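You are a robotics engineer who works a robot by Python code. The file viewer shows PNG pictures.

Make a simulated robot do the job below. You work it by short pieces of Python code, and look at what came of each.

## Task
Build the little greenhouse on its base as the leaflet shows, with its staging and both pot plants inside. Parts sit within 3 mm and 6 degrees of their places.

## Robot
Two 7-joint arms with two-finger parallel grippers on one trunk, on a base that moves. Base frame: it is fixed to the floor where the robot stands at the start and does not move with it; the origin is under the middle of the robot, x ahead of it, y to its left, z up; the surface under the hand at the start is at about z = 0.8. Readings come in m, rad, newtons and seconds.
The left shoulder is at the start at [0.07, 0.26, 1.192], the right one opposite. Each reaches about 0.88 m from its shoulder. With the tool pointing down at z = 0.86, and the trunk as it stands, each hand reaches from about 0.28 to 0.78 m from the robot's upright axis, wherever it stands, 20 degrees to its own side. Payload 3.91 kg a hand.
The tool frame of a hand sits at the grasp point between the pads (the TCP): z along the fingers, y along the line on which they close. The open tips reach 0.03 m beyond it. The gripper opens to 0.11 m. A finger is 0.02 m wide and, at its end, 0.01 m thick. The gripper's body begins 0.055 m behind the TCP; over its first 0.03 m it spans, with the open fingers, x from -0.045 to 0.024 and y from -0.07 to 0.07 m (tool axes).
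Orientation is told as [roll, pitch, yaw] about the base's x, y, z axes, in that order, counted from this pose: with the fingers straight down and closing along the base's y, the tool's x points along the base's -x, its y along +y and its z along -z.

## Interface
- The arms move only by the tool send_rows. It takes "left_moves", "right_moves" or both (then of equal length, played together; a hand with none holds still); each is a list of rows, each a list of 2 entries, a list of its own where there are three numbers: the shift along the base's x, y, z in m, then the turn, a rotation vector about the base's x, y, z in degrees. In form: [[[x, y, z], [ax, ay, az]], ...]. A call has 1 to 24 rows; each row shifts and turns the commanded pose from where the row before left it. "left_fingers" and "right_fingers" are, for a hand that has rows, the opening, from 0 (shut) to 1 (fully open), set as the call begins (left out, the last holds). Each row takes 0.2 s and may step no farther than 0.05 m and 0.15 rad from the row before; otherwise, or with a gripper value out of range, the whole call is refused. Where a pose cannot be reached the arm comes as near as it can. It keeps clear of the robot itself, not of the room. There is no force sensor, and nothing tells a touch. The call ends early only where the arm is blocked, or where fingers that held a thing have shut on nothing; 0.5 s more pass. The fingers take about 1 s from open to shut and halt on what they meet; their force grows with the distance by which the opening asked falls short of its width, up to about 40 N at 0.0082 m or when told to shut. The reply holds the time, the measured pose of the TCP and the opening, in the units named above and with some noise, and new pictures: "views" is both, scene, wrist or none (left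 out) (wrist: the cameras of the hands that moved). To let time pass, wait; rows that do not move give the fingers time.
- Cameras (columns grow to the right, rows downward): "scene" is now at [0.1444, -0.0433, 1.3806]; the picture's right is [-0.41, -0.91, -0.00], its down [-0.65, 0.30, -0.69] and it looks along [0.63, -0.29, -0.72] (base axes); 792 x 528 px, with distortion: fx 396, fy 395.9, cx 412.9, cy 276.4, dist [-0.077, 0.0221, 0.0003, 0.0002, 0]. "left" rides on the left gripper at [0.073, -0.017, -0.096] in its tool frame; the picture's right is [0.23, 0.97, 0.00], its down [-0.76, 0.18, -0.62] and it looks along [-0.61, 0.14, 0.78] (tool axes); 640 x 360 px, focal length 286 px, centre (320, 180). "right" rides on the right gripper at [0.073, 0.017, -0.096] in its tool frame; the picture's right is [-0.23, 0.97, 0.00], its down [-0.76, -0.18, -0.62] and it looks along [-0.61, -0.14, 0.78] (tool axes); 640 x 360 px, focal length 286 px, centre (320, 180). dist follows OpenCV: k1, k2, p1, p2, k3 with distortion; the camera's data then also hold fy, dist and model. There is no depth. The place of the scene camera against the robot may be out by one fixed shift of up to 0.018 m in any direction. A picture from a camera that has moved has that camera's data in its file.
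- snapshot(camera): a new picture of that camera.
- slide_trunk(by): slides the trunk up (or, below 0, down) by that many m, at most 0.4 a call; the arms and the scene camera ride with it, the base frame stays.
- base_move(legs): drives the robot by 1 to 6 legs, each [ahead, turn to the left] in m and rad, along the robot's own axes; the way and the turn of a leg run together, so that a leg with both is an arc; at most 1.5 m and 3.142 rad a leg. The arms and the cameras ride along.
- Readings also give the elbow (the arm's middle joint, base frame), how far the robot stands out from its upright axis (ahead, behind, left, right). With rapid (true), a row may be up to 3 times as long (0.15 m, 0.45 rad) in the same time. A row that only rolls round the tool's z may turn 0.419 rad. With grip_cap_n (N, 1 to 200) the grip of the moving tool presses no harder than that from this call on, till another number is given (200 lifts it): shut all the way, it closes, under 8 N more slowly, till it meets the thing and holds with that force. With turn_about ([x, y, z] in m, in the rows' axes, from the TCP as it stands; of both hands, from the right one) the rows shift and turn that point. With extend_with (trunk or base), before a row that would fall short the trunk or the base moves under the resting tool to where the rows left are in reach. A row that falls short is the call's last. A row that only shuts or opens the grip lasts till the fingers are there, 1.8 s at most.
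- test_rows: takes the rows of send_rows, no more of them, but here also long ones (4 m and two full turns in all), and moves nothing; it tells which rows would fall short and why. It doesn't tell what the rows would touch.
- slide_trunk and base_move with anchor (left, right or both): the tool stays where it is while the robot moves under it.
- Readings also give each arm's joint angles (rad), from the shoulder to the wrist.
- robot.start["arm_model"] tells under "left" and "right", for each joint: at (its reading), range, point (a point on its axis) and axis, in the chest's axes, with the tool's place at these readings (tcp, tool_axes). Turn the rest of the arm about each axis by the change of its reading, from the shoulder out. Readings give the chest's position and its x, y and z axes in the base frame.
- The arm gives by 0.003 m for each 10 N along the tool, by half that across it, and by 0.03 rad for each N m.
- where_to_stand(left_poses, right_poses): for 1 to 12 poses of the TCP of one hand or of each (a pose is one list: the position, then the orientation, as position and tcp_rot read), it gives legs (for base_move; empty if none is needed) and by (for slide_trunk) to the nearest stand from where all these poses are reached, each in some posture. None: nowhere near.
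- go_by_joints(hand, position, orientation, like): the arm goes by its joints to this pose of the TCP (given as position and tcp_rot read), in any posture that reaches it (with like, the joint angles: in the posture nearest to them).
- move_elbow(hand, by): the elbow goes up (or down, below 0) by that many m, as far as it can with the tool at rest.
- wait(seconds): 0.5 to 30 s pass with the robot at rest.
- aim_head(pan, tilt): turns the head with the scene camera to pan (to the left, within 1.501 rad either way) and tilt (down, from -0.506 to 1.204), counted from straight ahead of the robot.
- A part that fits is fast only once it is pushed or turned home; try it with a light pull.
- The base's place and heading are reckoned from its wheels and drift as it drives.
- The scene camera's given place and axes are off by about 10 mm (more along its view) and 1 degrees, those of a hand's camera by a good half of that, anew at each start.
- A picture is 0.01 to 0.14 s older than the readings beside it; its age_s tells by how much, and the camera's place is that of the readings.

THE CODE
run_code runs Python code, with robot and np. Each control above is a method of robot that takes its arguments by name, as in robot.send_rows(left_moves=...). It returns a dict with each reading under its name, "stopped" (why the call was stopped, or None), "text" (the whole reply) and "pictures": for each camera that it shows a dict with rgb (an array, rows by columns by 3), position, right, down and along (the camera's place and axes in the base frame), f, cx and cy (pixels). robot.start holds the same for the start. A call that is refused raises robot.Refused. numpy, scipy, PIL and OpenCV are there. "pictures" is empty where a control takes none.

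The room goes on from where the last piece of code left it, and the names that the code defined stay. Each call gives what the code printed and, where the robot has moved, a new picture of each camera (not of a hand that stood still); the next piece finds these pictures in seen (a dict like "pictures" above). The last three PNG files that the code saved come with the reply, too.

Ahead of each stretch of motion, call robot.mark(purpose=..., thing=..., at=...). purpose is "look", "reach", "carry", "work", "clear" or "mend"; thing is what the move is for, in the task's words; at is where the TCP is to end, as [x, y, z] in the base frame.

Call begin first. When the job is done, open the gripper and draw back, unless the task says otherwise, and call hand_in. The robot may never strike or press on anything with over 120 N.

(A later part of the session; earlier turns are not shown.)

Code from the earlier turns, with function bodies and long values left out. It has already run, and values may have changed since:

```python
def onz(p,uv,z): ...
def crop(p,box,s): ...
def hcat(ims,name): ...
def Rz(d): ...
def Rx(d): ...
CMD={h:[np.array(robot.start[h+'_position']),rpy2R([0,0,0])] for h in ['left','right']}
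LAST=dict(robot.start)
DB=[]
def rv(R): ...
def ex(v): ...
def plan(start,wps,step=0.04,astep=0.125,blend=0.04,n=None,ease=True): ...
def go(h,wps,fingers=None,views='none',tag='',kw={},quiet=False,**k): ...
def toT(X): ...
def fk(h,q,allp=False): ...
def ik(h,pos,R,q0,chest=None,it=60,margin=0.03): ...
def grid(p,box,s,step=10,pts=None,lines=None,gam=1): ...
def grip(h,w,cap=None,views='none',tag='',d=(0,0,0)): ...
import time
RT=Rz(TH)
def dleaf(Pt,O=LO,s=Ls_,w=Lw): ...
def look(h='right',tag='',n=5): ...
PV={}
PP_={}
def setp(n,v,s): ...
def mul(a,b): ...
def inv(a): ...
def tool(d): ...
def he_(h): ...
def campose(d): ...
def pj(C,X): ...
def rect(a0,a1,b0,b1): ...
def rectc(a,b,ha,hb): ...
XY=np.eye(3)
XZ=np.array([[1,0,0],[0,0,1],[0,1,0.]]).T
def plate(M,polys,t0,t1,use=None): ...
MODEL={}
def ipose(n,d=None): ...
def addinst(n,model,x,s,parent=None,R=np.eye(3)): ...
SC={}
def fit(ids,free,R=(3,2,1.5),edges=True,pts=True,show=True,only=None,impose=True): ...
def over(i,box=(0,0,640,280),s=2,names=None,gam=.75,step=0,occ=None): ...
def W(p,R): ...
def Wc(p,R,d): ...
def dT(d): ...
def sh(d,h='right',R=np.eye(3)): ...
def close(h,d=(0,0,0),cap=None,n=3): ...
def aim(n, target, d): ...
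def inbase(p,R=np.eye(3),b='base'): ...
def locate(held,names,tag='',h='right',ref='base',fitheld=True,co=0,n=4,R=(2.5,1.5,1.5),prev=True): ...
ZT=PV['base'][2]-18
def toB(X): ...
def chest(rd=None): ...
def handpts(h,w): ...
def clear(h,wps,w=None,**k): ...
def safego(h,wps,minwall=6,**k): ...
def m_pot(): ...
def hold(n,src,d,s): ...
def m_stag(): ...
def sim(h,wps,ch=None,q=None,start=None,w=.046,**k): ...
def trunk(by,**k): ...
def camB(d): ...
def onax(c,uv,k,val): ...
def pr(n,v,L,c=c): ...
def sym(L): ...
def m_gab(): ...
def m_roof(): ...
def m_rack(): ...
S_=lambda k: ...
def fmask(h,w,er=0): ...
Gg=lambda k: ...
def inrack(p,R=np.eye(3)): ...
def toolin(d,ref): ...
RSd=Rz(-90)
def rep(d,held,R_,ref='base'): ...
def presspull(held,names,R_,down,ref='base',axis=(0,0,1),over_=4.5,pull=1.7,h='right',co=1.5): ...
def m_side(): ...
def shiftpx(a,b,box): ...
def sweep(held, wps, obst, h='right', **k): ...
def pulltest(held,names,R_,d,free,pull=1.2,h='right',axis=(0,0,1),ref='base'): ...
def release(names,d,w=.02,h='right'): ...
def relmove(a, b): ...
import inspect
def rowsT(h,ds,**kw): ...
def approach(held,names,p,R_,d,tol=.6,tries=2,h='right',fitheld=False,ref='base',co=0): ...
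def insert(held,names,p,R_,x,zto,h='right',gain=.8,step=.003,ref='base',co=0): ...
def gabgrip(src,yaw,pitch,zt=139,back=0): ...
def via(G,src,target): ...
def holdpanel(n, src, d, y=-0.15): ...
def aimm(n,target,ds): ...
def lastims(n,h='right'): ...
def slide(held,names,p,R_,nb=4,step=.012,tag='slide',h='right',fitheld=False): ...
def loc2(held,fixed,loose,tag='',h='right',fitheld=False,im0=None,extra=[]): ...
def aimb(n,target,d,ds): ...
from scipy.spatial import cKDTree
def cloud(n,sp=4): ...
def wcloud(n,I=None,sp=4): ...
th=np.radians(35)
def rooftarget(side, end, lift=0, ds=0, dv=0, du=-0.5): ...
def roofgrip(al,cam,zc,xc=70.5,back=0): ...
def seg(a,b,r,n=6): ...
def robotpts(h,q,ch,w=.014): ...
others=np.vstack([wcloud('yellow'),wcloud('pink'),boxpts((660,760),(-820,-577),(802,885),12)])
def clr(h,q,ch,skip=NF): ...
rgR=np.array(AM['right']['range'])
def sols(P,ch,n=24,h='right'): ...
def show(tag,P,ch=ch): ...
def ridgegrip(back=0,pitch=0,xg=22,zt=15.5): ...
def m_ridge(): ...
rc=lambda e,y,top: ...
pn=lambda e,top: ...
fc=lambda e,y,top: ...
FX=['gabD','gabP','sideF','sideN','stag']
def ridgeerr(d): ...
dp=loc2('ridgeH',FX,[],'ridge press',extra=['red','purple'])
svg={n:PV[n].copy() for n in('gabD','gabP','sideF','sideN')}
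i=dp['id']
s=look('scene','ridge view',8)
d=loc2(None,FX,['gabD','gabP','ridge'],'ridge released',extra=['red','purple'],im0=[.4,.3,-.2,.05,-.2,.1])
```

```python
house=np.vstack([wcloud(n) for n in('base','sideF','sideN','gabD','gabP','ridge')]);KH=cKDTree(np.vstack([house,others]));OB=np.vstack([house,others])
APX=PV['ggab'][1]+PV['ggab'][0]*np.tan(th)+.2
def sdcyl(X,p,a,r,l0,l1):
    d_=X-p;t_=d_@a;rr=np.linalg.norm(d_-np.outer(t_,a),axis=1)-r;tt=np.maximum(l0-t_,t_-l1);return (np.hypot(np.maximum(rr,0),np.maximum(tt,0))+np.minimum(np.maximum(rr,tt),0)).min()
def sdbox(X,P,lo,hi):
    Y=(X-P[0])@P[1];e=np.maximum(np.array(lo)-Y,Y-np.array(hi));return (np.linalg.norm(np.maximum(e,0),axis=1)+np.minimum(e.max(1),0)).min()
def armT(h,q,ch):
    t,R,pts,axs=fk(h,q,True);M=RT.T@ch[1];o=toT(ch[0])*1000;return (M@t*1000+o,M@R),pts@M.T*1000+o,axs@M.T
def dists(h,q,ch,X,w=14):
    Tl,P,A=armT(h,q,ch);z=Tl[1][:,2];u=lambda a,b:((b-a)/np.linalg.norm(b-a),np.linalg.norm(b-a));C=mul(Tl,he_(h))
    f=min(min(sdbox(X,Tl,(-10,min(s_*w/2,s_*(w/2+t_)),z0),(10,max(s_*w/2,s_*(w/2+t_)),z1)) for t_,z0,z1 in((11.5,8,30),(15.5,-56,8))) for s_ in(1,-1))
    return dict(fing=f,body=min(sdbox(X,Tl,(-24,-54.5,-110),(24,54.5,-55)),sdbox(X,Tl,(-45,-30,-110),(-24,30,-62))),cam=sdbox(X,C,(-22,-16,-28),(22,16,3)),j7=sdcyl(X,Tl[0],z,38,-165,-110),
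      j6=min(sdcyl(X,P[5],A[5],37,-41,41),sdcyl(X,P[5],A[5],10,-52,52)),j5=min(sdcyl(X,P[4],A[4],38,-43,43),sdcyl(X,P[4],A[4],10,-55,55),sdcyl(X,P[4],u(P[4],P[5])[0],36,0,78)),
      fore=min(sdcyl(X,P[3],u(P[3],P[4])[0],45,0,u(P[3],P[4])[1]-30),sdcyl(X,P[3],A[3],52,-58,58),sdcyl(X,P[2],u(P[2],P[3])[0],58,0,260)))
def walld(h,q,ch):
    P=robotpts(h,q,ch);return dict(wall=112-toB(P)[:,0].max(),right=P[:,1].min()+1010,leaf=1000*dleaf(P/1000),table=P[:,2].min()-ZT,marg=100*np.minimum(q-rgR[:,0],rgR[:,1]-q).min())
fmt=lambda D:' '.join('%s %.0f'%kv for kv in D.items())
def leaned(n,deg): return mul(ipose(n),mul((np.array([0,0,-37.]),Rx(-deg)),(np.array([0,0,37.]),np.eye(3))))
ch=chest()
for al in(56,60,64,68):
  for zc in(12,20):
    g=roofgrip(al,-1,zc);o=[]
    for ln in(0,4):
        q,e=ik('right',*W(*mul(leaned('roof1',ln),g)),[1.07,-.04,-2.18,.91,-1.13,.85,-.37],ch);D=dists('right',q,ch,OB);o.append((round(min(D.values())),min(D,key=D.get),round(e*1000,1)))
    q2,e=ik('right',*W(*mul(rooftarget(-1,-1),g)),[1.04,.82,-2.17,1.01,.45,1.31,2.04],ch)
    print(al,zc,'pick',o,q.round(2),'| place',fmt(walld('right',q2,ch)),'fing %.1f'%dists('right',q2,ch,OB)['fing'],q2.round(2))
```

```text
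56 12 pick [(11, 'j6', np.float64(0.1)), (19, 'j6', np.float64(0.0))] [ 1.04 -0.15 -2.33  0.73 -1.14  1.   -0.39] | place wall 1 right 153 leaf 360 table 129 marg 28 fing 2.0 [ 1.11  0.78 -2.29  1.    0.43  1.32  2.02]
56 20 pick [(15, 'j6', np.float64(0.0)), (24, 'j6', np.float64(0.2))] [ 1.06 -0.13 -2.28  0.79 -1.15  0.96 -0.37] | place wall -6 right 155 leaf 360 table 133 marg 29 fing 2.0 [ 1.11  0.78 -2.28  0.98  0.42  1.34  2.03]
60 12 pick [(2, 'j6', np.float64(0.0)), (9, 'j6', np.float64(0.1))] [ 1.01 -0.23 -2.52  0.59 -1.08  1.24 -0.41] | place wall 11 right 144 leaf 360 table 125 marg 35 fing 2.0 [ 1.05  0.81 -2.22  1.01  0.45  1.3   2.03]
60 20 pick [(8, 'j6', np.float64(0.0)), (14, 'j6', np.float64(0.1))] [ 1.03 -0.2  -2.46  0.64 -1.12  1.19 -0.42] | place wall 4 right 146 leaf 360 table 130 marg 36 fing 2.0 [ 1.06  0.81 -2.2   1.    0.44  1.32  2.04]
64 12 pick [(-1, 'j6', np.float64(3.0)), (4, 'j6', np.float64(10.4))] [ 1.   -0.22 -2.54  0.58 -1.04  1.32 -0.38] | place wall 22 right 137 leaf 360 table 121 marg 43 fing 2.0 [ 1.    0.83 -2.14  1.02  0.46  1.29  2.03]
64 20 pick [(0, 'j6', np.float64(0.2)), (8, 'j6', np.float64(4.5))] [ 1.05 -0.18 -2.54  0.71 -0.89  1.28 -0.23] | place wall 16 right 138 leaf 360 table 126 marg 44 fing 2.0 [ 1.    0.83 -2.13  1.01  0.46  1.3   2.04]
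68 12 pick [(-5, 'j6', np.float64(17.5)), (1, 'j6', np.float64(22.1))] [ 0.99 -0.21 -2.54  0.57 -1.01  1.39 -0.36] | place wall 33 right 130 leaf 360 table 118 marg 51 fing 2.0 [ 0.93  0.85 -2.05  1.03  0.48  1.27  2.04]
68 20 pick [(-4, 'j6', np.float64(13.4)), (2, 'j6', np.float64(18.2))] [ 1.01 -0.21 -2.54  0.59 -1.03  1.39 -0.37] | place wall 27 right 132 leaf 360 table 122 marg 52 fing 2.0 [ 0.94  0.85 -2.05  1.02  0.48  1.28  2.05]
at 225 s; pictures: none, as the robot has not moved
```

```python
def simfull(h,wps,ch=None,q=None,start=None,held=None,X=None,w=14,n=36,blend=.03,show=True):
    rows,P=plan(start or CMD[h],wps,n=n,ease=False,blend=blend);q=np.array(LAST[h+'_joint angles'] if q is None else q);ch=ch or chest();X=OB if X is None else X;K=cKDTree(X);o=[]
    for p_,R in P:
        q,e=ik(h,p_,R,q,ch,margin=.01);D={**dists(h,q,ch,X,w),**walld(h,q,ch),'ik':-e*1000,'q2':q[1]*100}
        if held is not None:
            Y=held@(RT.T@R).T+toT(p_)*1000;D['held']=K.query(Y)[0].min();D['heldwall']=112-toB(Y)[:,0].max()
        o.append(D)
    A={k:np.array([D[k] for D in o]) for k in o[0]}
    if show:print('  ',' '.join('%s %.0f@%d'%(k,v.min(),v.argmin()*100/n) for k,v in A.items()),q.round(2))
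    return q,A
def leaned(n,deg,yaw=0): return mul(ipose(n),mul((np.array([60,0,-37.]),Rz(yaw)@Rx(-deg)),(np.array([-60,0,37.]),np.eye(3))))
up=lambda P,dv:(P[0]+np.array(dv,float),P[1])
def mid(a,b,t,p): return (np.array(p,float),ex(t*rv(b[1]@a[1].T))@a[1])
g=roofgrip(63,-1,14,71);Gp=mul(leaned('roof1',2.5,3),g);Gt=mul(rooftarget(-1,-1),g);print(Gp[0].round(),Gt[0].round(),np.degrees(np.linalg.norm(rv(Gt[1]@Gp[1].T))))
gi=inv(g);heldP=cloud('roof1',8)@gi[1].T+gi[0]
cur=(toT(CMD['right'][0])*1000,RT.T@CMD['right'][1]);X1=np.vstack([OB,wcloud('roof2')])
for dz in(0,-.06,-.11):
    c=chest();c=(c[0]+[0,0,dz],c[1]);print('dz',dz)
    wA=[W(*up(cur,(0,0,35))),W(*mid(cur,Gp,.55,(720,-390,1045))),W(*up(Gp,(0,0,105))),W(*up(Gp,(0,0,50))),W(*Gp)]
    q,A=simfull('right',wA,c,X=X1)
    wB=[W(*up(Gp,(0,0,110))),W(*mid(Gp,Gt,.35,(640,-490,1030))),W(*mid(Gp,Gt,.85,(725,-580,1030))),W(*mul(rooftarget(-1,-1,45),g)),W(*mul(rooftarget(-1,-1,12),g)),W(*Gt)]
    q,A=simfull('right',wB,c,q,wA[-1],heldP,X1,4);print('   held',A['held'][::3].round())
```

```text
[ 628. -336.  866.] [ 818. -575.  968.] 104.07997711091717
dz 0
   fing 4@0 body 49@100 cam 17@77 j7 36@97 j6 17@100 j5 38@100 fore 78@100 wall 48@0 right 238@11 leaf 82@97 table 27@100 marg 1@97 ik -10@100 q2 -20@97 [ 1.07 -0.18 -2.56  0.76 -0.81  1.25 -0.19]
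   fing 3@100 body 48@55 cam 18@22 j7 36@2 j6 17@0 j5 38@0 fore 78@0 wall 11@100 right 110@83 leaf 82@2 table 27@0 marg 1@0 ik -10@0 q2 -19@2 held 1@100 heldwall 117@100 [ 0.95  0.77 -1.68  0.86 -0.95  1.3   0.94]
   held [ 19.  19.  31.  56.  90. 116. 124. 114. 107. 105.  95.  51.   1.]
dz -0.06
   fing 4@0 body 41@100 cam 14@100 j7 34@100 j6 18@100 j5 36@100 fore 62@100 wall 53@0 right 232@11 leaf 87@88 table 20@100 marg 16@100 ik -0@0 q2 -11@100 [ 1.2  -0.11 -2.41  1.   -0.93  1.15 -0.2 ]
   fing 3@100 body 41@0 cam 14@0 j7 34@0 j6 18@0 j5 36@0 fore 62@0 wall 14@100 right 79@83 leaf 87@11 table 20@0 marg 16@0 ik -0@0 q2 -11@0 held 1@100 heldwall 117@100 [ 1.    0.94 -1.59  1.19 -0.82  1.18  1.19]
   held [ 19.  19.  31.  56.  90. 116. 124. 114. 107. 105.  95.  51.   1.]
dz -0.11
   fing 4@0 body 41@100 cam 14@100 j7 34@100 j6 16@100 j5 35@100 fore 51@100 wall 59@0 right 229@11 leaf 87@88 table 20@100 marg 15@5 ik -0@100 q2 -2@100 [ 1.3  -0.02 -2.27  1.21 -1.    1.06 -0.13]
   fing 3@100 body 41@0 cam 14@0 j7 34@0 j6 16@0 j5 35@0 fore 51@0 wall 13@100 right 62@86 leaf 87@11 table 20@0 marg 30@0 ik -0@100 q2 -2@0 held 1@100 heldwall 117@100 [ 1.07  1.04 -1.57  1.36 -0.76  1.13  1.35]
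   held [ 19.  19.  31.  56.  90. 116. 124. 114. 107. 105.  95.  51.   1.]
at 225 s; pictures: none, as the robot has not moved
```

```python
c=chest();c=(c[0]+[0,0,-.10],c[1]);qN=np.array([1.06,1.02,-1.57,1.33,-.77,1.14,1.32]);X2=np.vstack([OB,wcloud('roof1',rooftarget(-1,-1))])
for al,zc in((25,3),(40,9),(48,12)):
  for cam in(-1,1):
    g2=roofgrip(al,cam,zc,71);Gp2=mul(ipose('roof2'),g2);Gt2=mul(rooftarget(1,-1),g2);gi=inv(g2);hp=cloud('roof2',8)@gi[1].T+gi[0]
    print(al,cam,Gt2[0].round(),'turn %.0f'%np.degrees(np.linalg.norm(rv(Gt2[1]@Gp2[1].T))),'cam side',(Gt2[1][:,1]@np.array([0,0,1])).round(2),'near',Gt[1][2,1].round(2))
    q0=[1.3,0,-2.1,1.5,-1.,.4,0 if cam<0 else -2.9];q,e=ik('right',*W(*Gp2),q0,c)
    wB=[W(*up(Gp2,(0,0,70))),W(*mid(Gp2,Gt2,.45,(680,-500,1060))),W(*mid(Gp2,Gt2,.92,(820,-560,1080))),W(*mul(rooftarget(1,-1,12),g2)),W(*Gt2)]
    q,A=simfull('right',wB,c,q,W(*Gp2),hp,X2,4)
```

```text
25 -1 [ 864. -567.  972.] turn 103 cam side -0.82 near 0.82
   fing 1@94 body 17@100 cam 17@0 j7 76@100 j6 87@0 j5 104@0 fore 125@0 wall 54@97 right 33@83 leaf 149@0 table 39@0 marg 1@36 ik -17@50 q2 23@0 held 1@100 heldwall 34@97 [ 1.39  1.09 -2.42  2.14  0.62 -0.71 -0.  ]
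25 1 [ 864. -567.  972.] turn 103 cam side 0.82 near 0.82
   fing 3@100 body 38@100 cam 91@100 j7 76@0 j6 87@0 j5 104@0 fore 127@0 wall 61@97 right 33@83 leaf 149@0 table 39@0 marg 1@36 ik -156@100 q2 22@0 held 1@100 heldwall 34@97 [ 1.57  1.11 -2.56  2.19  0.5  -0.69 -2.99]
40 -1 [ 864. -572.  972.] turn 103 cam side -0.82 near 0.82
   fing 3@100 body 33@100 cam 3@5 j7 38@0 j6 42@0 j5 56@0 fore 88@0 wall 56@97 right 14@83 leaf 139@0 table 41@0 marg 8@50 ik -0@0 q2 25@0 held 1@100 heldwall 34@97 [ 1.06  1.25 -1.94  2.02  0.37 -0.26  0.01]
40 1 [ 864. -572.  972.] turn 103 cam side 0.82 near 0.82
   fing 3@100 body 44@0 cam 102@100 j7 38@0 j6 39@0 j5 57@0 fore 94@0 wall 65@97 right 14@83 leaf 139@0 table 41@0 marg 1@88 ik -159@100 q2 20@0 held 1@100 heldwall 34@97 [ 1.54  1.19 -2.56  2.06  0.53 -0.24 -2.99]
48 -1 [ 865. -574.  971.] turn 103 cam side -0.82 near 0.82
   fing 3@100 body 42@100 cam -2@8 j7 16@0 j6 17@0 j5 30@0 fore 68@0 wall 57@97 right 12@83 leaf 136@5 table 42@0 marg 17@50 ik -0@0 q2 23@0 held 1@100 heldwall 34@97 [ 1.03  1.26 -1.91  1.93  0.36 -0.03  0.03]
48 1 [ 865. -574.  971.] turn 103 cam side 0.82 near 0.82
   fing 3@100 body 35@2 cam 91@100 j7 16@0 j6 11@0 j5 31@0 fore 81@0 wall 57@97 right 12@80 leaf 136@2 table 42@0 marg 1@86 ik -71@91 q2 14@0 held 1@100 heldwall 34@97 [ 1.47  1.14 -2.56  1.92  0.64 -0.05 -2.99]
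at 225 s; pictures: none, as the robot has not moved
```

```python
X2=np.vstack([OB,wcloud('roof1')])
for dz in(0,-.06):
  c=chest();c=(c[0]+[0,0,dz],c[1])
  for al,zc in((28,5),(35,7),(42,9)):
    g2=roofgrip(al,-1,zc,71);Gp2=mul(ipose('roof2'),g2);Gt2=mul(rooftarget(1,-1),g2);gi=inv(g2);hp=cloud('roof2',8)@gi[1].T+gi[0];print(dz,al)
    wA=[W(*up(cur,(0,0,35))),W(*mid(cur,Gp2,.6,(710,-410,1040))),W(*up(Gp2,(5,0,105))),W(*up(Gp2,(0,0,55))),W(*Gp2)]
    q,A=simfull('right',wA,c,X=X2)
    wB=[W(*up(Gp2,(0,0,60))),W(*mid(Gp2,Gt2,.3,(660,-450,1010))),W(*mid(Gp2,Gt2,.75,(790,-535,1060))),W(*mid(Gp2,Gt2,1,Gt2[0]+[12,0,55])),W(*mul(rooftarget(1,-1,12),g2)),W(*Gt2)]
    q,A=simfull('right',wB,c,q,W(*Gp2),hp,X2,4);print('   held',A['held'][::3].round())
```

```text
0 28
   fing 4@0 body 45@100 cam 31@97 j7 84@100 j6 86@100 j5 96@100 fore 126@100 wall 48@0 right 240@8 leaf 147@100 table 40@100 marg 31@5 ik -0@83 q2 17@100 [ 1.17  0.17 -2.15  1.56 -0.9   0.1   0.05]
   fing 3@97 body 28@100 cam 31@2 j7 84@0 j6 86@0 j5 96@0 fore 126@0 wall 47@94 right 47@77 leaf 147@0 table 40@0 marg 25@52 ik -0@94 q2 17@0 held 1@80 heldwall 25@94 [ 0.81  1.05 -1.89  1.85  0.58 -0.47 -0.11]
   held [27. 26. 22. 19. 27. 35. 49. 43. 31.  7.  1. 25.  1.]
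0 35
   fing 4@0 body 48@100 cam 24@94 j7 64@100 j6 64@100 j5 74@100 fore 111@100 wall 48@0 right 239@11 leaf 142@100 table 40@100 marg 31@5 ik -0@80 q2 16@100 [ 1.17  0.16 -2.16  1.45 -0.89  0.29 -0.02]
   fing 3@100 body 35@100 cam 24@5 j7 64@0 j6 64@0 j5 74@0 fore 111@0 wall 47@94 right 42@77 leaf 142@0 table 40@0 marg 32@55 ik -0@94 q2 16@0 held 1@77 heldwall 25@94 [ 0.82  1.07 -1.9   1.79  0.55 -0.28 -0.06]
   held [27. 26. 22. 19. 27. 35. 48. 44. 33.  8.  2. 25.  1.]
0 42
   fing 4@0 body 51@100 cam 19@91 j7 44@100 j6 41@100 j5 52@100 fore 96@100 wall 48@0 right 237@13 leaf 138@97 table 41@100 marg 31@5 ik -0@80 q2 13@100 [ 1.16  0.13 -2.19  1.33 -0.89  0.48 -0.09]
   fing 3@100 body 42@100 cam 17@8 j7 44@0 j6 41@0 j5 52@0 fore 96@0 wall 47@94 right 40@77 leaf 138@2 table 41@0 marg 37@0 ik -0@0 q2 13@0 held 1@80 heldwall 25@94 [ 0.81  1.08 -1.88  1.71  0.53 -0.08 -0.02]
   held [27. 26. 21. 19. 27. 35. 48. 45. 35.  9.  2. 25.  1.]
-0.06 28
   fing 4@0 body 45@100 cam 31@97 j7 84@100 j6 82@100 j5 95@100 fore 119@100 wall 53@0 right 234@5 leaf 147@100 table 40@100 marg 22@5 ik -0@8 q2 23@100 [ 1.26  0.23 -2.06  1.75 -0.98  0.09  0.16]
   fing 3@97 body 28@100 cam 31@2 j7 84@0 j6 82@0 j5 95@0 fore 119@0 wall 47@94 right 38@80 leaf 147@0 table 40@0 marg 13@50 ik -0@94 q2 23@0 held 1@80 heldwall 25@94 [ 0.9   1.15 -1.86  2.03  0.47 -0.56 -0.1 ]
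   held [27. 26. 22. 19. 27. 35. 49. 43. 31.  7.  1. 25.  1.]
-0.06 35
   fing 4@0 body 48@100 cam 24@94 j7 64@100 j6 60@100 j5 73@100 fore 103@100 wall 53@0 right 233@8 leaf 143@100 table 40@100 marg 22@5 ik -0@80 q2 22@100 [ 1.26  0.22 -2.08  1.65 -0.97  0.26  0.08]
   fing 3@100 body 35@100 cam 24@5 j7 64@0 j6 60@0 j5 73@0 fore 103@0 wall 47@94 right 32@80 leaf 143@0 table 40@0 marg 20@52 ik -0@94 q2 22@0 held 1@77 heldwall 25@94 [ 0.93  1.18 -1.88  1.97  0.45 -0.36 -0.05]
   held [27. 26. 22. 19. 27. 35. 48. 44. 33.  8.  2. 25.  1.]
-0.06 42
   fing 4@0 body 51@100 cam 19@91 j7 44@100 j6 38@100 j5 51@100 fore 86@100 wall 53@0 right 231@13 leaf 138@100 table 41@100 marg 22@5 ik -0@80 q2 20@100 [ 1.25  0.2  -2.1   1.54 -0.96  0.43  0.01]
   fing 3@100 body 42@100 cam 17@8 j7 44@0 j6 38@0 j5 51@0 fore 86@0 wall 47@94 right 29@77 leaf 138@0 table 41@0 marg 27@52 ik -0@94 q2 20@0 held 1@80 heldwall 25@94 [ 0.93  1.19 -1.89  1.89  0.43 -0.15 -0.02]
   held [27. 26. 21. 19. 27. 35. 48. 45. 35.  9.  2. 25.  1.]
at 225 s; pictures: none, as the robot has not moved
```

```python
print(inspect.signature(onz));
for uv in((555,192),(580,230),(608,272)): print(toT(onz(s,uv,ZT/1000)))
g2=roofgrip(33,-1,7,71);Gp2=mul(ipose('roof2'),g2);gi=inv(g2);hp=cloud('roof2',8)@gi[1].T+gi[0]
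wA=[W(*up(cur,(0,0,35))),W(*mid(cur,Gp2,.6,(710,-410,1040))),W(*up(Gp2,(5,0,105))),W(*up(Gp2,(0,0,55))),W(*Gp2)]
q,A=simfull('right',wA,X=X2)
def farpath(Ir,It): return [up(Ir,(0,-2,50)),mid(Ir,It,.3,(620,-425,985)),mid(Ir,It,.8,(780,-465,1060)),mid(Ir,It,1,(878,-475,1040)),rooftarget(1,-1,16)]
wB=[W(*mul(P,g2)) for P in farpath(ipose('roof2'),rooftarget(1,-1))]
q,A=simfull('right',wB,None,q,W(*Gp2),hp,X2,4);print('   held',A['held'][::2].round(),A['right'][::2].round())
```

```text
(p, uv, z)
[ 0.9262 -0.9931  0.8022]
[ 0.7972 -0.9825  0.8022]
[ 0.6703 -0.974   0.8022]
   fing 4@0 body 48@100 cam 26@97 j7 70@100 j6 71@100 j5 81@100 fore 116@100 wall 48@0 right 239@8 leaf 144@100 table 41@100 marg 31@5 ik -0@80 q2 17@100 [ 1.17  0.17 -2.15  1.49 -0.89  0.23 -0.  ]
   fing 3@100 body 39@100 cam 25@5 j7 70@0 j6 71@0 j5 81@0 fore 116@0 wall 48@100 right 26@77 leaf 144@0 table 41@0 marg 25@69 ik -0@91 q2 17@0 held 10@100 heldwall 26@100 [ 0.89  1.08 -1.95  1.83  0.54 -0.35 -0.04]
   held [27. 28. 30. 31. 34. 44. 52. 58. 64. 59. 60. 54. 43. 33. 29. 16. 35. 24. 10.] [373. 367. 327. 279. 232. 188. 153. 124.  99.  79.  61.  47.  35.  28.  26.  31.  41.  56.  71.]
at 225 s; pictures: none, as the robot has not moved
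```

```python
def hz(d,uv,z):
    C=campose(d);r=C[1]@np.array([(uv[0]-319.5)/286,(uv[1]-179.5)/286,1]);return C[0]+r*(z-C[0][2])/r[2]
print(pj(campose(DB[48]),hz(DB[48],(598,216),ZT)[None]))
for uv in((599,216.5),(639,192),(500,202),(200,160)):print(hz(DB[48],uv,ZT).round())
for k,uvs in((63,((502,127),(476,222))),(109,((160,0),(174,26)))):
    for uv in uvs:print(k,hz(DB[k],uv,0).round(),hz(DB[k],uv,90).round())
for uv,X in(((357.5,326),(-75,89.8,0)),((439,297.5),(-75,-105,0))):print(toT(onz(s,uv,.8204))*1000,inbase(X)[0])
grid(DB[109],(120,0,260,60),8,10).save('a.png')
```

```text
[[598.5974 216.5128]]
[ 400. -974.  802.]
[ 473. -987.  802.]
[ 405. -747.  802.]
[ 412. -217.  802.]
63 [ -146. -1038.     0.] [ -84. -989.   90.]
63 [-720. -975.    0.] [-610. -931.   90.]
109 [   81. -1014.     0.] [ 115. -968.   90.]
109 [ 170. -997.    0.] [ 197. -953.   90.]
[ 759.4323 -394.743   820.4   ] [ 774.6131 -382.4337  820.3478]
[ 754.6252 -578.181   820.4   ] [ 769.0115 -577.1531  820.4748]
at 225 s; pictures: a.png
```

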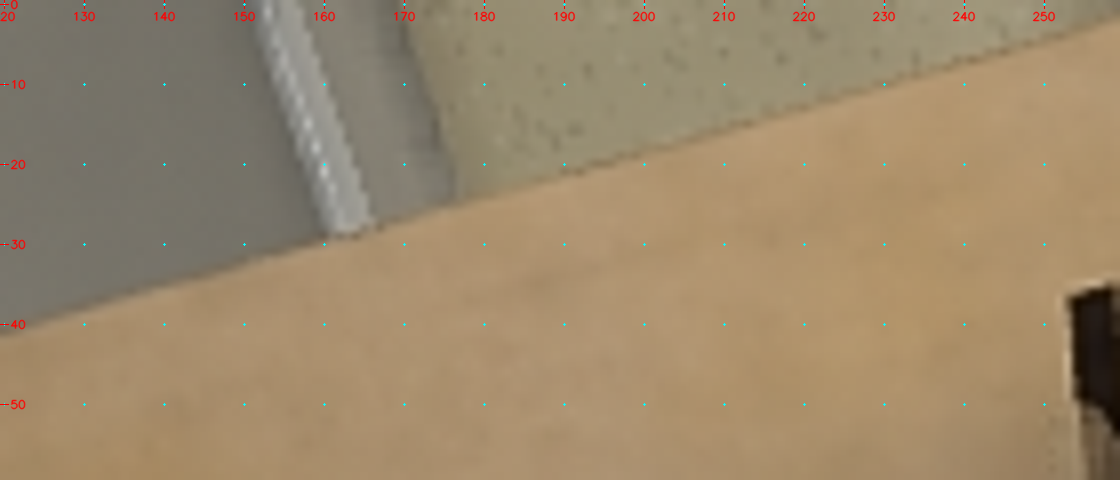

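```python
def farpath(Ir,It): return [up(Ir,(0,-2,50)),mid(Ir,It,.3,(620,-410,990)),mid(Ir,It,.8,(785,-420,1066)),mid(Ir,It,1,(880,-445,1046)),mid(Ir,It,1,rooftarget(1,-1,14)[0]+[0,0,24]),rooftarget(1,-1,14)]
wB=[W(*mul(P,g2)) for P in farpath(ipose('roof2'),rooftarget(1,-1))]
q,A=simfull('right',wA,X=X2,show=False)
q,A=simfull('right',wB,None,q,W(*Gp2),hp,X2,4);print('   held',A['held'][::2].round(),A['right'][::2].round(),A['fing'][-8:].round())
assert A['right'].min()>38
b0=DB[133];wA1=[sh((0,0,35))]+[Wc(*P,b0) for P in(mid(cur,Gp2,.6,(710,-410,1040)),up(Gp2,(8,0,100)),up(Gp2,(0,0,52)))]
robot.mark(purpose='reach',thing='roof panel',at=[float(x) for x in W(*Gp2)[0]])
safego('right',wA1,fingers=.016,blend=.025,step=.035)
RKs=['roof2','roof1','rack']
d=locate(None,RKs,'roof2 pre',co=4,prev=False);print(toolin(d,'roof2'),g2[0])
over(d['id'],(0,0,640,280),2).save('a.png')
```

```text
fing 3@100 body 39@100 cam 25@5 j7 70@0 j6 71@0 j5 81@0 fore 116@0 wall 49@100 right 47@77 leaf 144@0 table 41@0 marg 23@66 ik -0@88 q2 17@0 held 8@100 heldwall 27@100 [ 0.85  1.08 -1.89  1.83  0.52 -0.34 -0.06]
   held [27. 28. 27. 25. 27. 39. 49. 56. 66. 62. 63. 52. 47. 40. 26. 33. 42. 25.  8.] [373. 366. 327. 281. 236. 195. 162. 136. 115.  96.  80.  67.  57.  50.  47.  50.  56.  60.  70.] [52. 44. 38. 31. 21. 15. 12.  3.]
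clear: wall 48 (end 115) leaflet 147 rightwall 240 table 90 ikerr 0.0 q [ 1.25  0.2  -2.11  1.65 -0.94  0.22  0.1 ]
16 every row is in reach
right pos [ 0.4708 -0.5447  0.9232] rpy [  0.  -33.2 160.7] open 0.0157 err mm [-2.5 -0.7  0.1] deg [0.11 0.02 0.27] t 228.3
q [1.248, 0.208, -2.098, 1.651, -0.942, 0.216, 0.093] chest z 1.4185
141 right cam-cmd [-2.93 -1.48 -0.69] [ 0.11 -0.02  0.13] cam-meas [-0.39 -0.79 -0.78]
tool [ 618.21 -370.76  923.29] bias [-1.37 -1.8   0.18] im [ 0.84 -0.36  0.09 -0.09  0.13  0.11]
(array([92.16,  0.29, 75.94]), array([   0.13,  -33.32, -179.82])) [95.16   0.    26.485]
at 228 s; pictures: scene, right, a.png
```

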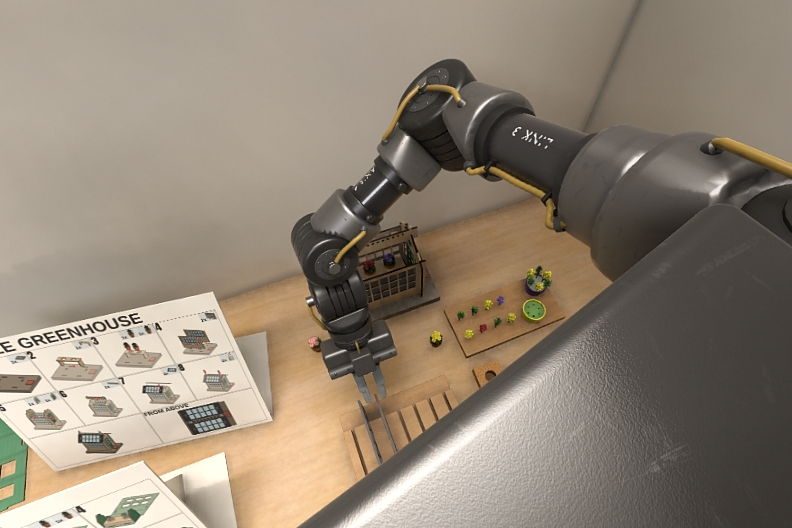

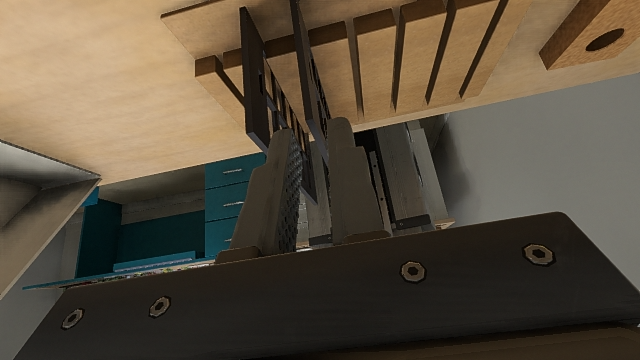

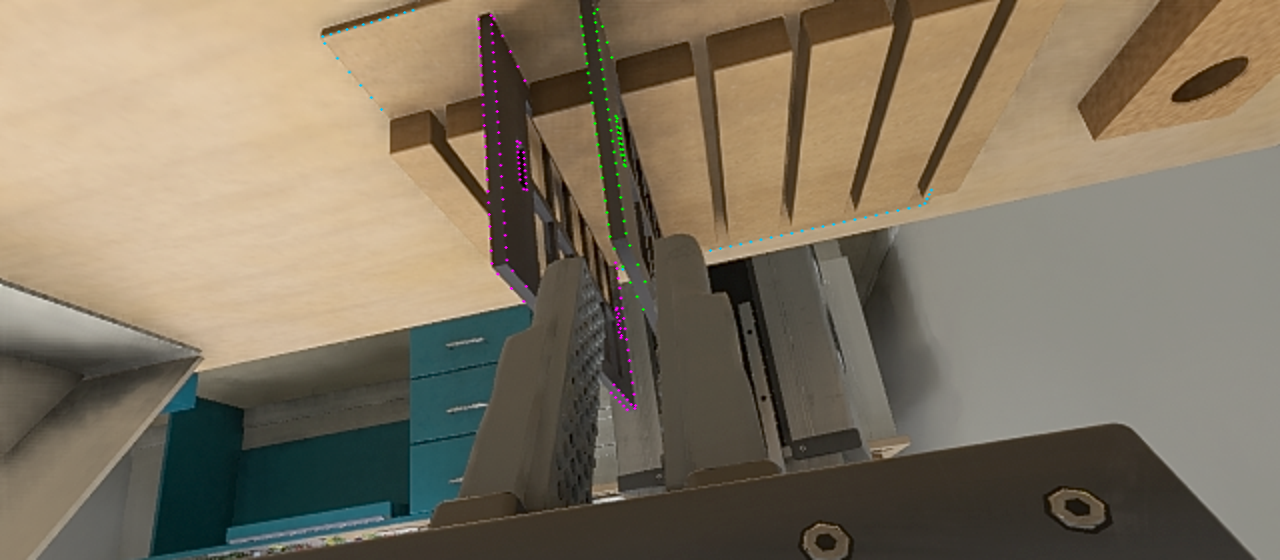

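```python
p_,R_=Wc(*Gp2,d);go('right',[(p_+dT((-1.3,0,-.7)),R_)],step=.016)
d=locate(None,RKs,'roof2 at',co=3,prev=False);print(toolin(d,'roof2'),g2[0])
def corner(d,n):
    P=mul(inv(ipose(n,d)),tool(d));c=np.array([P[1]@[s_*9.65,0,29.5]+P[0] for s_ in(-1,1)]);print('tip corners in',n,c.round(2).tolist());return c
corner(d,'roof2')
over(d['id'],(120,0,520,260),3).save('a.png')
```

```text
right pos [ 0.4743 -0.5447  0.8755] rpy [  0.  -33.2 160.7] open 0.0157 err mm [-0.6  0.2  2.5] deg [0.12 0.36 0.46] t 229.7
142 right cam-cmd [1.05 0.03 0.71] [0.17 0.21 0.44] cam-meas [ 1.64 -0.15 -1.83]
tool [ 620.37 -369.37  874.75] bias [-0.94 -0.08  1.79] im [-0.33 -0.06 -0.75  0.01 -0.56 -0.11]
(array([94.25,  1.71, 27.4 ]), array([  -0.05,  -32.59, -179.94])) [95.16   0.    26.485]
tip corners in roof2 [[70.23, 1.71, 7.74], [86.49, 1.73, -2.66]]
at 230 s; pictures: scene, right, a.png
```

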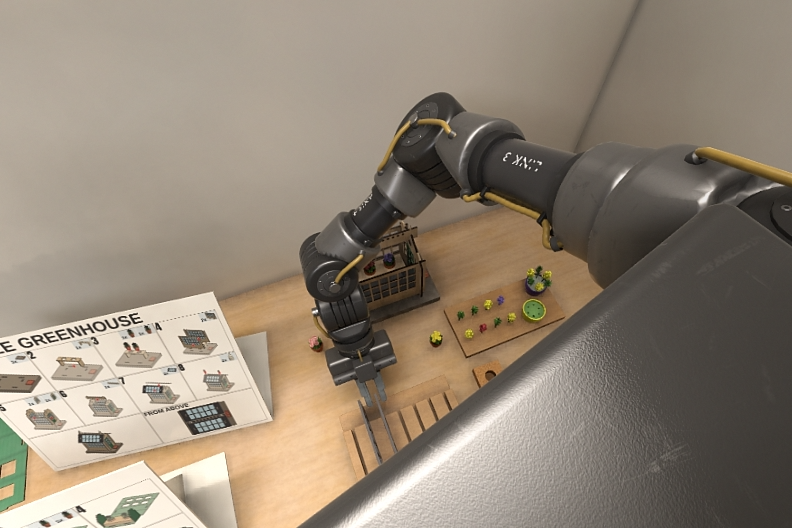

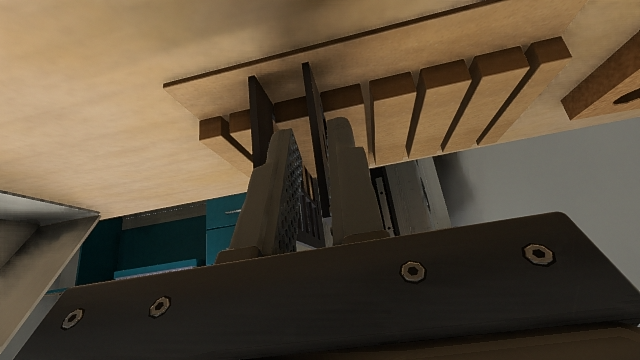

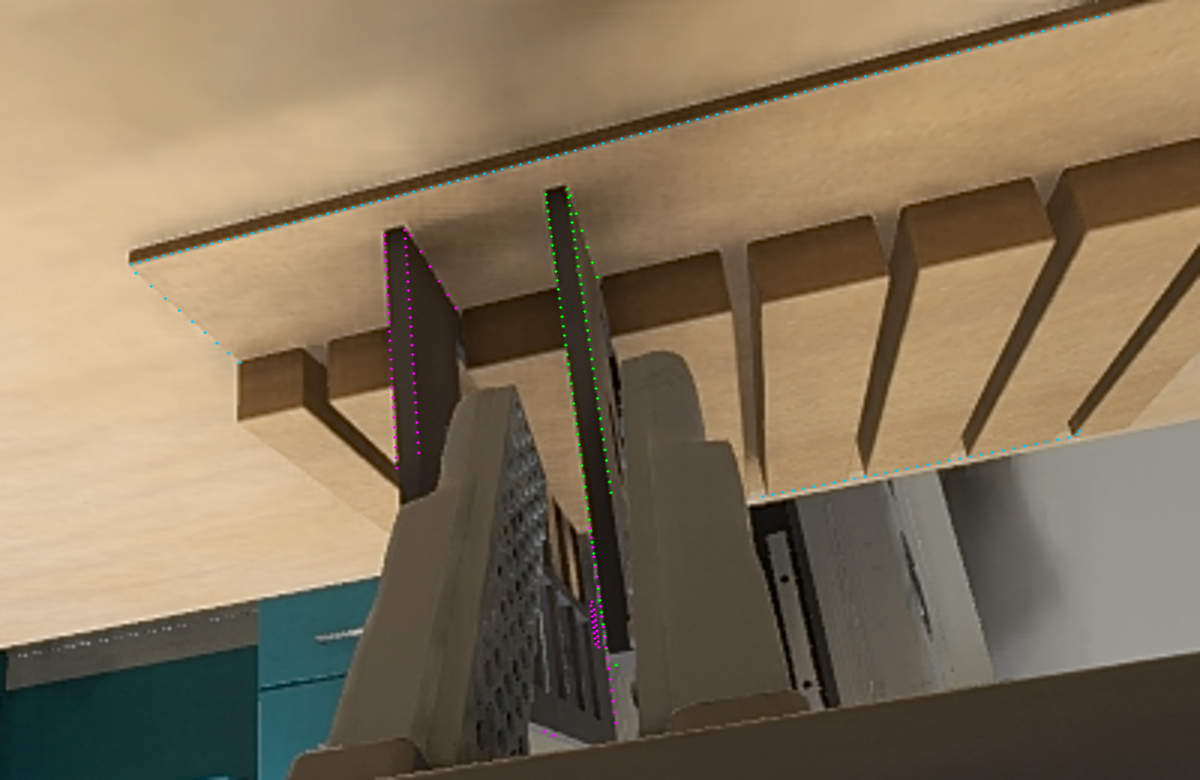

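```python
hcat([grid(d,(240,50,330,110),8,10,gam=.6),grid(d,(300,190,345,250),8,10,gam=.5),grid(DB[141],(235,0,330,150),6,10,gam=.5)],'a.png')
```

```text
at 230 s; pictures: a.png
```

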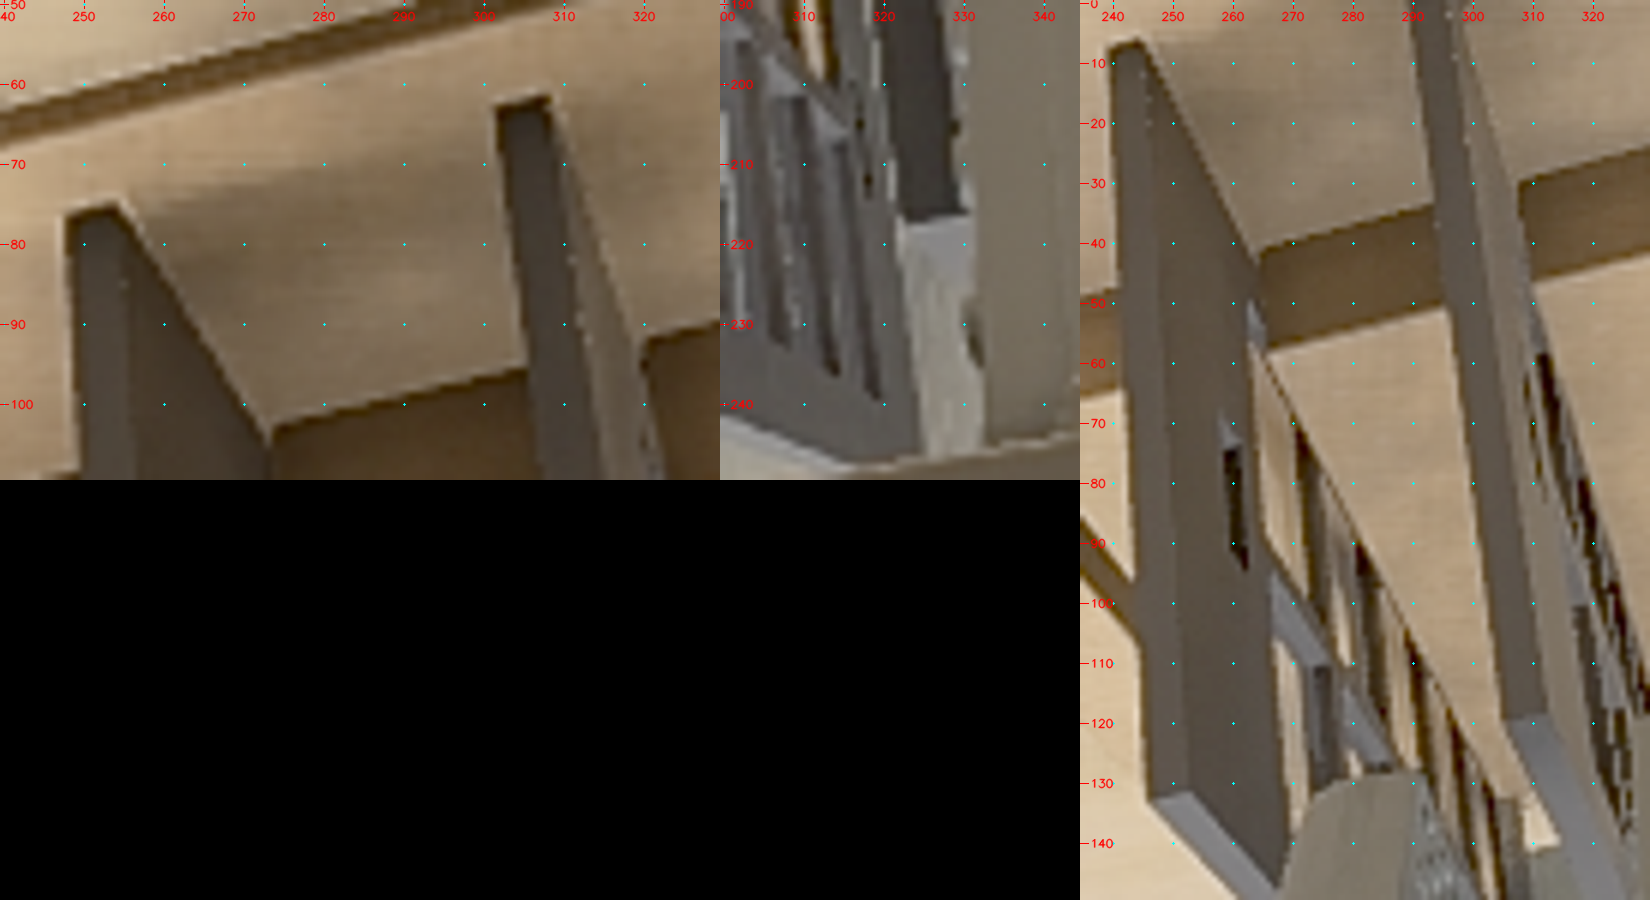

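```python
def segs(pl):
    A=[];B=[]
    for P in pl:
        for poly,us in zip(P['polys'],P['use']):
            Xs=[np.c_[poly,np.full(len(poly),t_)]@P['M'].T for t_ in P['t']]
            for k in us:A.append(Xs[k]);B.append(np.roll(Xs[k],-1,0))
            if P.get('corners') and len(poly)==4:A.append(Xs[0]);B.append(Xs[1])
    return (np.vstack(A),np.vstack(B)) if A else (np.zeros((0,3)),np.zeros((0,3)))
def m_roof():
    hl,hh,sw,sl,so=PV['groof'];sx=PV['gside'][2]
    return [dict(plate(XZ,[rectc(0,0,hl,hh),rectc(sx,so,sw,sl),rectc(-sx,so,sw,sl)],-2,2),corners=True)]
def m_rack():
    a,b,c,h_,p,w_=PV['grack']
    return [plate(XY,[rectc(0,0,a,b)],-2,0,[(1,)])]+[dict(plate(XY,[rect(-c,c,y0,y1)],0,h_,[(0,1)]),corners=True) for y0,y1 in [(-b,-3*p-w_),(3*p+w_,b)]+[(p*k+w_,p*(k+1)-w_) for k in range(-3,3)]]
MODEL['roof']=m_roof;MODEL['rack']=m_rack;setp('grack',np.array([89.5,110.8,54,12,31,2.35]),[1.5,1,1.5,.3,.1,.3])
ids=[48,109,110,122,123,131,132,133,141,142];only=['ridge0','rack','roof1','roof2','gab1','gab2']
PV['rack'][1]-=.5
for n in('ridge0','roof1','roof2','gab1','gab2','side1','side2'):PV[n][1]+=.5
print(PP_['rack'])
t0=time.time();fit(ids,['grack','rack','roof1','roof2','groof'],R=(3,2,1.5),only=only);print(time.time()-t0)
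corner(d,'roof2');print(toolin(d,'roof2'));over(d['id'],(120,0,600,260),3).save('a.png')
```

```text
(array([ 525.0356, -399.1744,  804.153 ,    0.    ,    0.    ,   -1.65  ]), array([3.  , 3.  , 0.5 , 0.05, 0.05, 0.4 ]))
grack [ 89.6  111.51  54.29  15.37  30.92   2.88] +- [0.04 0.03 0.02 0.04 0.01 0.01]
rack [ 524.66 -398.82  804.86    0.05    0.02   -1.31] +- [0.32 0.32 0.27 0.03 0.03 0.04]
roof1 [-0.   61.81 42.94 -0.   -0.03  0.01] +- [0.06 0.04 0.09 0.04 0.05 0.02]
roof2 [-0.04 30.91 42.85 -0.02 -0.    0.04] +- [0.04 0.03 0.08 0.03 0.04 0.02]
groof [82.53 42.82  2.59  8.39 -0.02] +- [0.06 0.07 0.03 0.09 0.12]
im48 [-1.29  1.17 -0.09 -0.08 -0.13  0.1 ] +- [0.37 0.36 0.31 0.05 0.06 0.05]
im109 [ 1.25  1.56  0.22  0.16 -0.08  0.02] +- [0.35 0.32 0.29 0.04 0.05 0.04]
im110 [ 0.48  0.2  -0.61  0.12 -0.11 -0.05] +- [0.33 0.31 0.28 0.04 0.04 0.04]
im122 [ 0.09  1.08 -0.82  0.15 -0.04 -0.04] +- [0.37 0.32 0.29 0.04 0.06 0.05]
im123 [ 1.94  1.45  0.21  0.13 -0.03 -0.05] +- [0.34 0.31 0.29 0.04 0.05 0.04]
im131 [ 0.66  1.    0.35  0.    0.14 -0.03] +- [0.32 0.31 0.28 0.04 0.05 0.04]
im132 [ 0.28  0.33  0.2  -0.07  0.13 -0.1 ] +- [0.32 0.31 0.28 0.04 0.04 0.04]
im133 [-0.39  1.1   0.01 -0.04  0.15 -0.01] +- [0.32 0.31 0.28 0.04 0.04 0.04]
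im141 [-0.3   0.62  0.42 -0.02  0.01  0.09] +- [0.33 0.32 0.28 0.04 0.05 0.04]
im142 [-0.22  0.84 -0.03 -0.04 -0.08  0.02] +- [0.32 0.32 0.28 0.04 0.05 0.04]
{(48, 'rack'): (186, 0.17), (48, 'ridge0'): (24, 0.11), (48, 'roof1'): (40, 0.24), (48, 'roof2'): (58, 0.17), (48, 'gab1'): (122, 0.16), (48, 'gab2'): (118, 0.16), (109, 'gab1'): (80, 0.19), (109, 'gab2'): (96, 0.16), (109, 'rack'): (282, 0.22), (109, 'roof1'): (56, 0.11), (109, 'roof2'): (110, 0.14), (109, 'ridge0'): (29, 0.13), (110, 'gab1'): (120, 0.19), (110, 'gab2'): (124, 0.2), (110, 'rack'): (257, 0.19), (110, 'roof1'): (69, 0.1), (110, 'roof2'): (114, 0.12), (122, 'gab2'): (89, 0.22), (122, 'rack'): (307, 0.12), (122, 'roof1'): (93, 0.11), (122, 'roof2'): (98, 0.12), (123, 'gab2'): (125, 0.19), (123, 'rack'): (307, 0.13), (123, 'roof1'): (103, 0.13), (123, 'roof2'): (109, 0.11), (131, 'roof1'): (53, 0.14), (131, 'roof2'): (97, 0.1), (131, 'rack'): (391, 0.18), (131, 'ridge0'): (71, 0.15), (132, 'roof1'): (84, 0.16), (132, 'roof2'): (98, 0.09), (132, 'rack'): (371, 0.18), (132, 'ridge0'): (65, 0.12), (133, 'roof1'): (75, 0.11), (133, 'roof2'): (85, 0.07), (133, 'rack'): (258, 0.2), (133, 'ridge0'): (63, 0.17), (141, 'roof2'): (58, 0.07), (141, 'roof1'): (102, 0.14), (141, 'rack'): (465, 0.17), (142, 'roof2'): (49, 0.11), (142, 'roof1'): (47, 0.15), (142, 'rack'): (541, 0.14)}
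6.3070807456970215
tip corners in roof2 [[70.96, 1.54, 8.28], [87.14, 1.57, -2.24]]
(array([95.12,  1.6 , 27.76]), array([   0.02,  -33.02, -179.87]))
at 230 s; pictures: a.png
```

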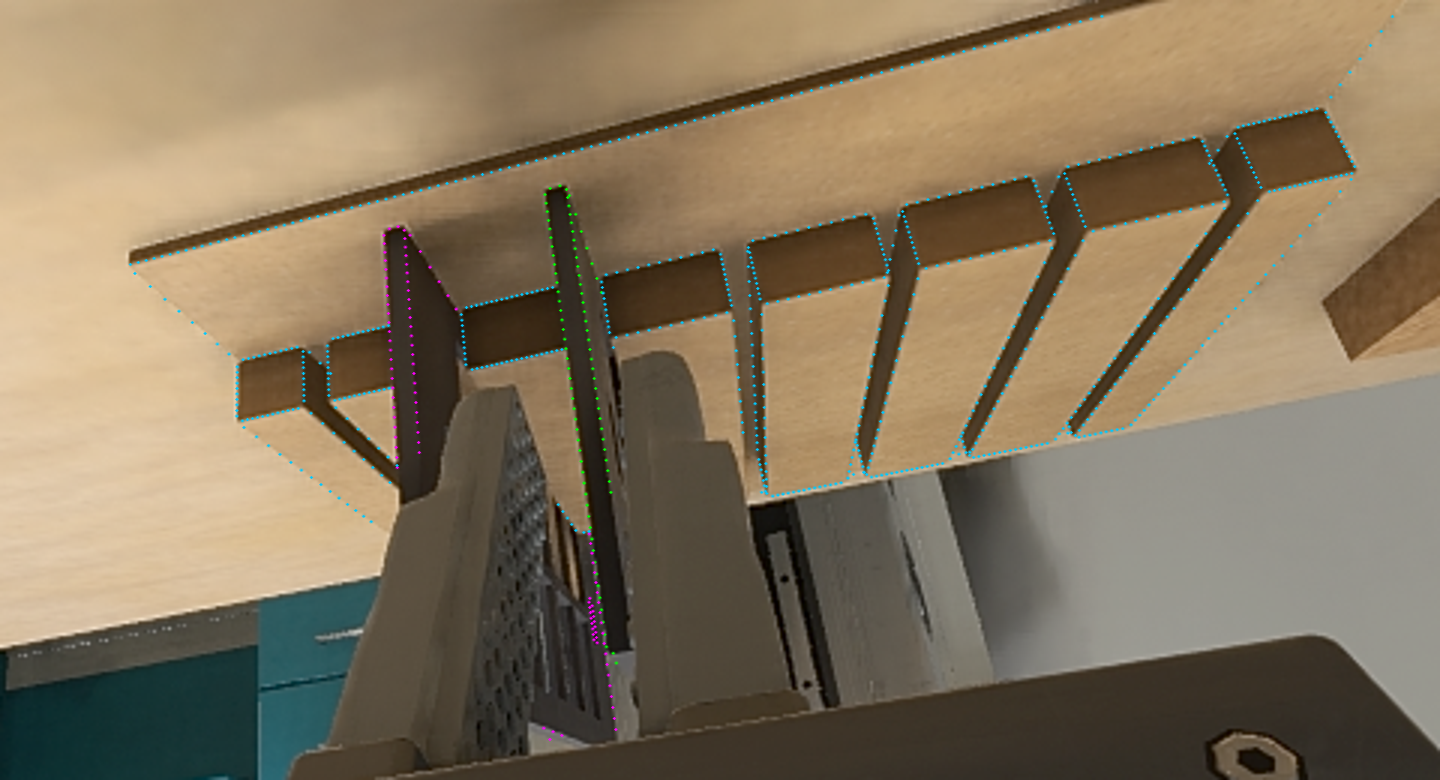

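```python
d0=d;close('right',d=(0,-1.2,0),cap=40,n=2)
d=locate(None,RKs,'roof2 grip');corner(d,'roof2');print(toolin(d,'roof2'))
holdpanel('roofH','roof2',d,y=-.15);PP_['roofH']=(PP_['roofH'][0],np.array([.4,.3,.4,.2,.15,.2]));SC[d['id']]=['roof1','rack','roofH'];fit([d['id']],['roofH'],R=(2.5,2,1.5));dg=d
robot.mark(purpose='carry',thing='roof panel',at=[float(x) for x in aim('roofH',rooftarget(1,-1),d)[0]])
over(d['id'],(240,40,400,260),4).save('a.png')
```

```text
right pos [ 0.4748 -0.5471  0.8749] rpy [  0.  -33.1 160.1] open 0.0025 err mm [ 0.3 -1.1  1.9] deg [ 0.1   0.31 -0.06] t 230.3
143 right cam-cmd [-0.01 -0.13  1.05] [ 0.1   0.26 -0.1 ] cam-meas [-0.29  0.95 -0.89]
tool [ 620.98 -369.75  875.23] bias [-0.34  0.75  2.27] im [-0.95  1.68  0.33  0.03 -0.09  0.02]
tip corners in roof2 [[71.49, 0.5, 8.03], [87.67, 0.39, -2.48]]
(array([95.64,  0.33, 27.52]), array([ -0.01, -32.99, 179.62]))
roofH [-65.12  -0.17  75.2    0.03  -0.01   0.07] +- [0.22 0.21 0.39 0.16 0.15 0.14]
im143 [-0.96  1.74  0.33  0.02 -0.1   0.04] +- [0.06 0.06 0.06 0.02 0.03 0.03]
{(143, 'roof1'): (56, 0.16), (143, 'rack'): (542, 0.15), (143, 'roofH'): (27, 0.15)}
at 230 s; pictures: scene, right, a.png
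```

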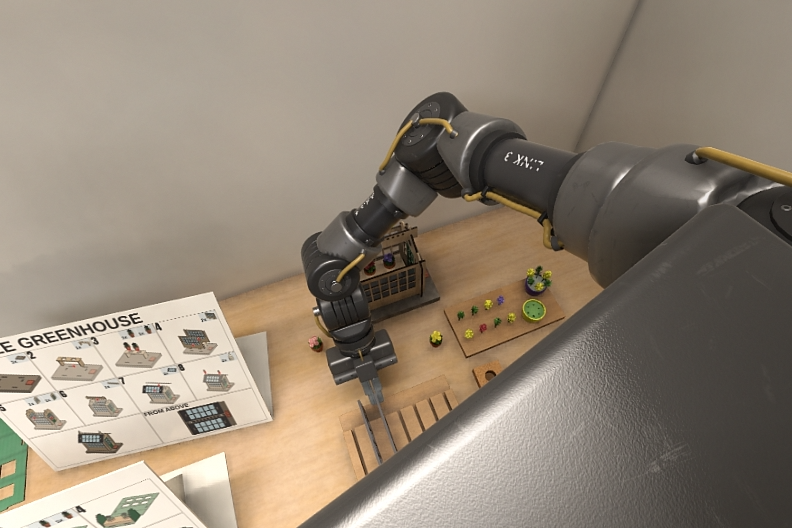

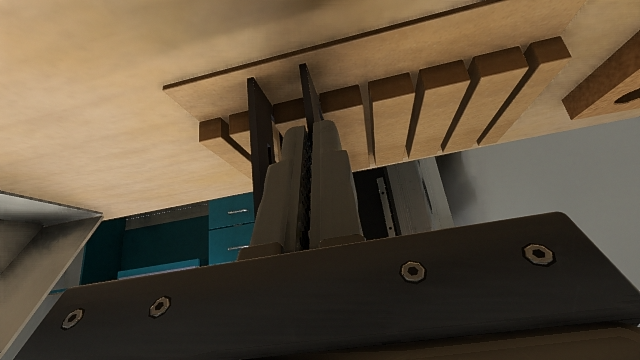

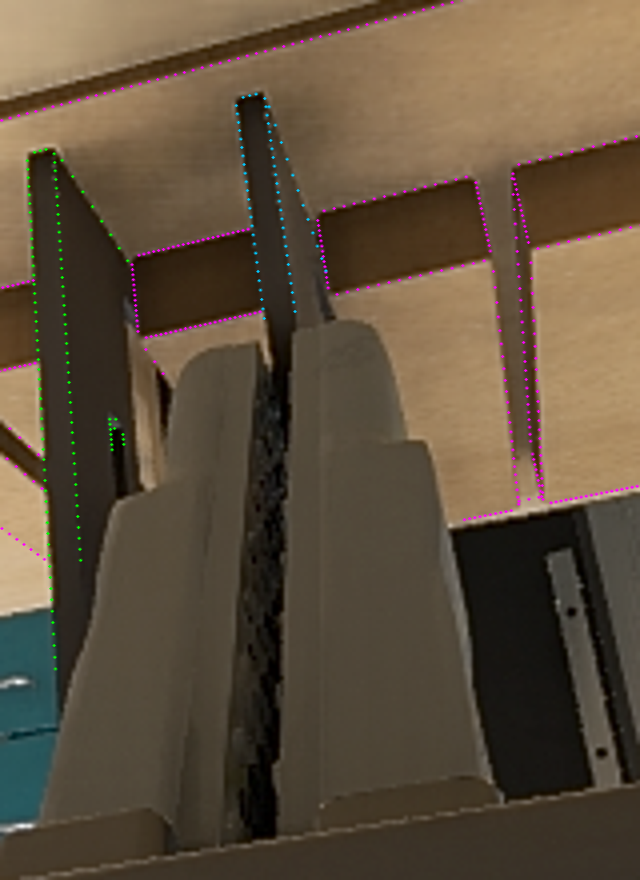

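```python
FP=farpath(ipose('roof2'),rooftarget(1,-1))
go('right',[sh((0,-1,40))],step=.015)
d=look('right','roof2 lifted');i=d['id'];SC[i]=['roof1','rack','roofH'];setp('im%d'%i,np.zeros(6),[1,1,1,.12,.12,.12]);PV['im%d'%i]=PV['im141'].copy()
def recentre(n,c):
    # express the held pose's freedom about the grip point
    pass
x0=PV['roofH'].copy();fit([i],[],R=(4,3,2,1.5));print(shiftpx(dg,d,(296,58,322,115)))
hcat([over(dg['id'],(285,50,335,130),10,names=['roofH']),over(i,(285,50,335,130),10,names=['roofH'])],'a.png')
```

```text
right pos [ 0.4729 -0.5486  0.9142] rpy [ -0.1 -32.9 160. ] open 0.0025 err mm [-1.3 -1.6  1.2] deg [ 0.13  0.11 -0.23] t 231.6
144 right cam-cmd [-0.12 -1.85  0.67] [ 0.1   0.05 -0.12] cam-meas [ 1.18 -0.21 -0.57]
im144 [ 0.88  1.82  0.09 -0.05 -0.05  0.08] +- [0.1  0.09 0.08 0.03 0.05 0.03]
{(144, 'roof1'): (57, 0.12), (144, 'rack'): (505, 0.19), (144, 'roofH'): (24, 0.08)}
(1.375, 6.5, 0.43)
at 232 s; pictures: scene, right, a.png
```

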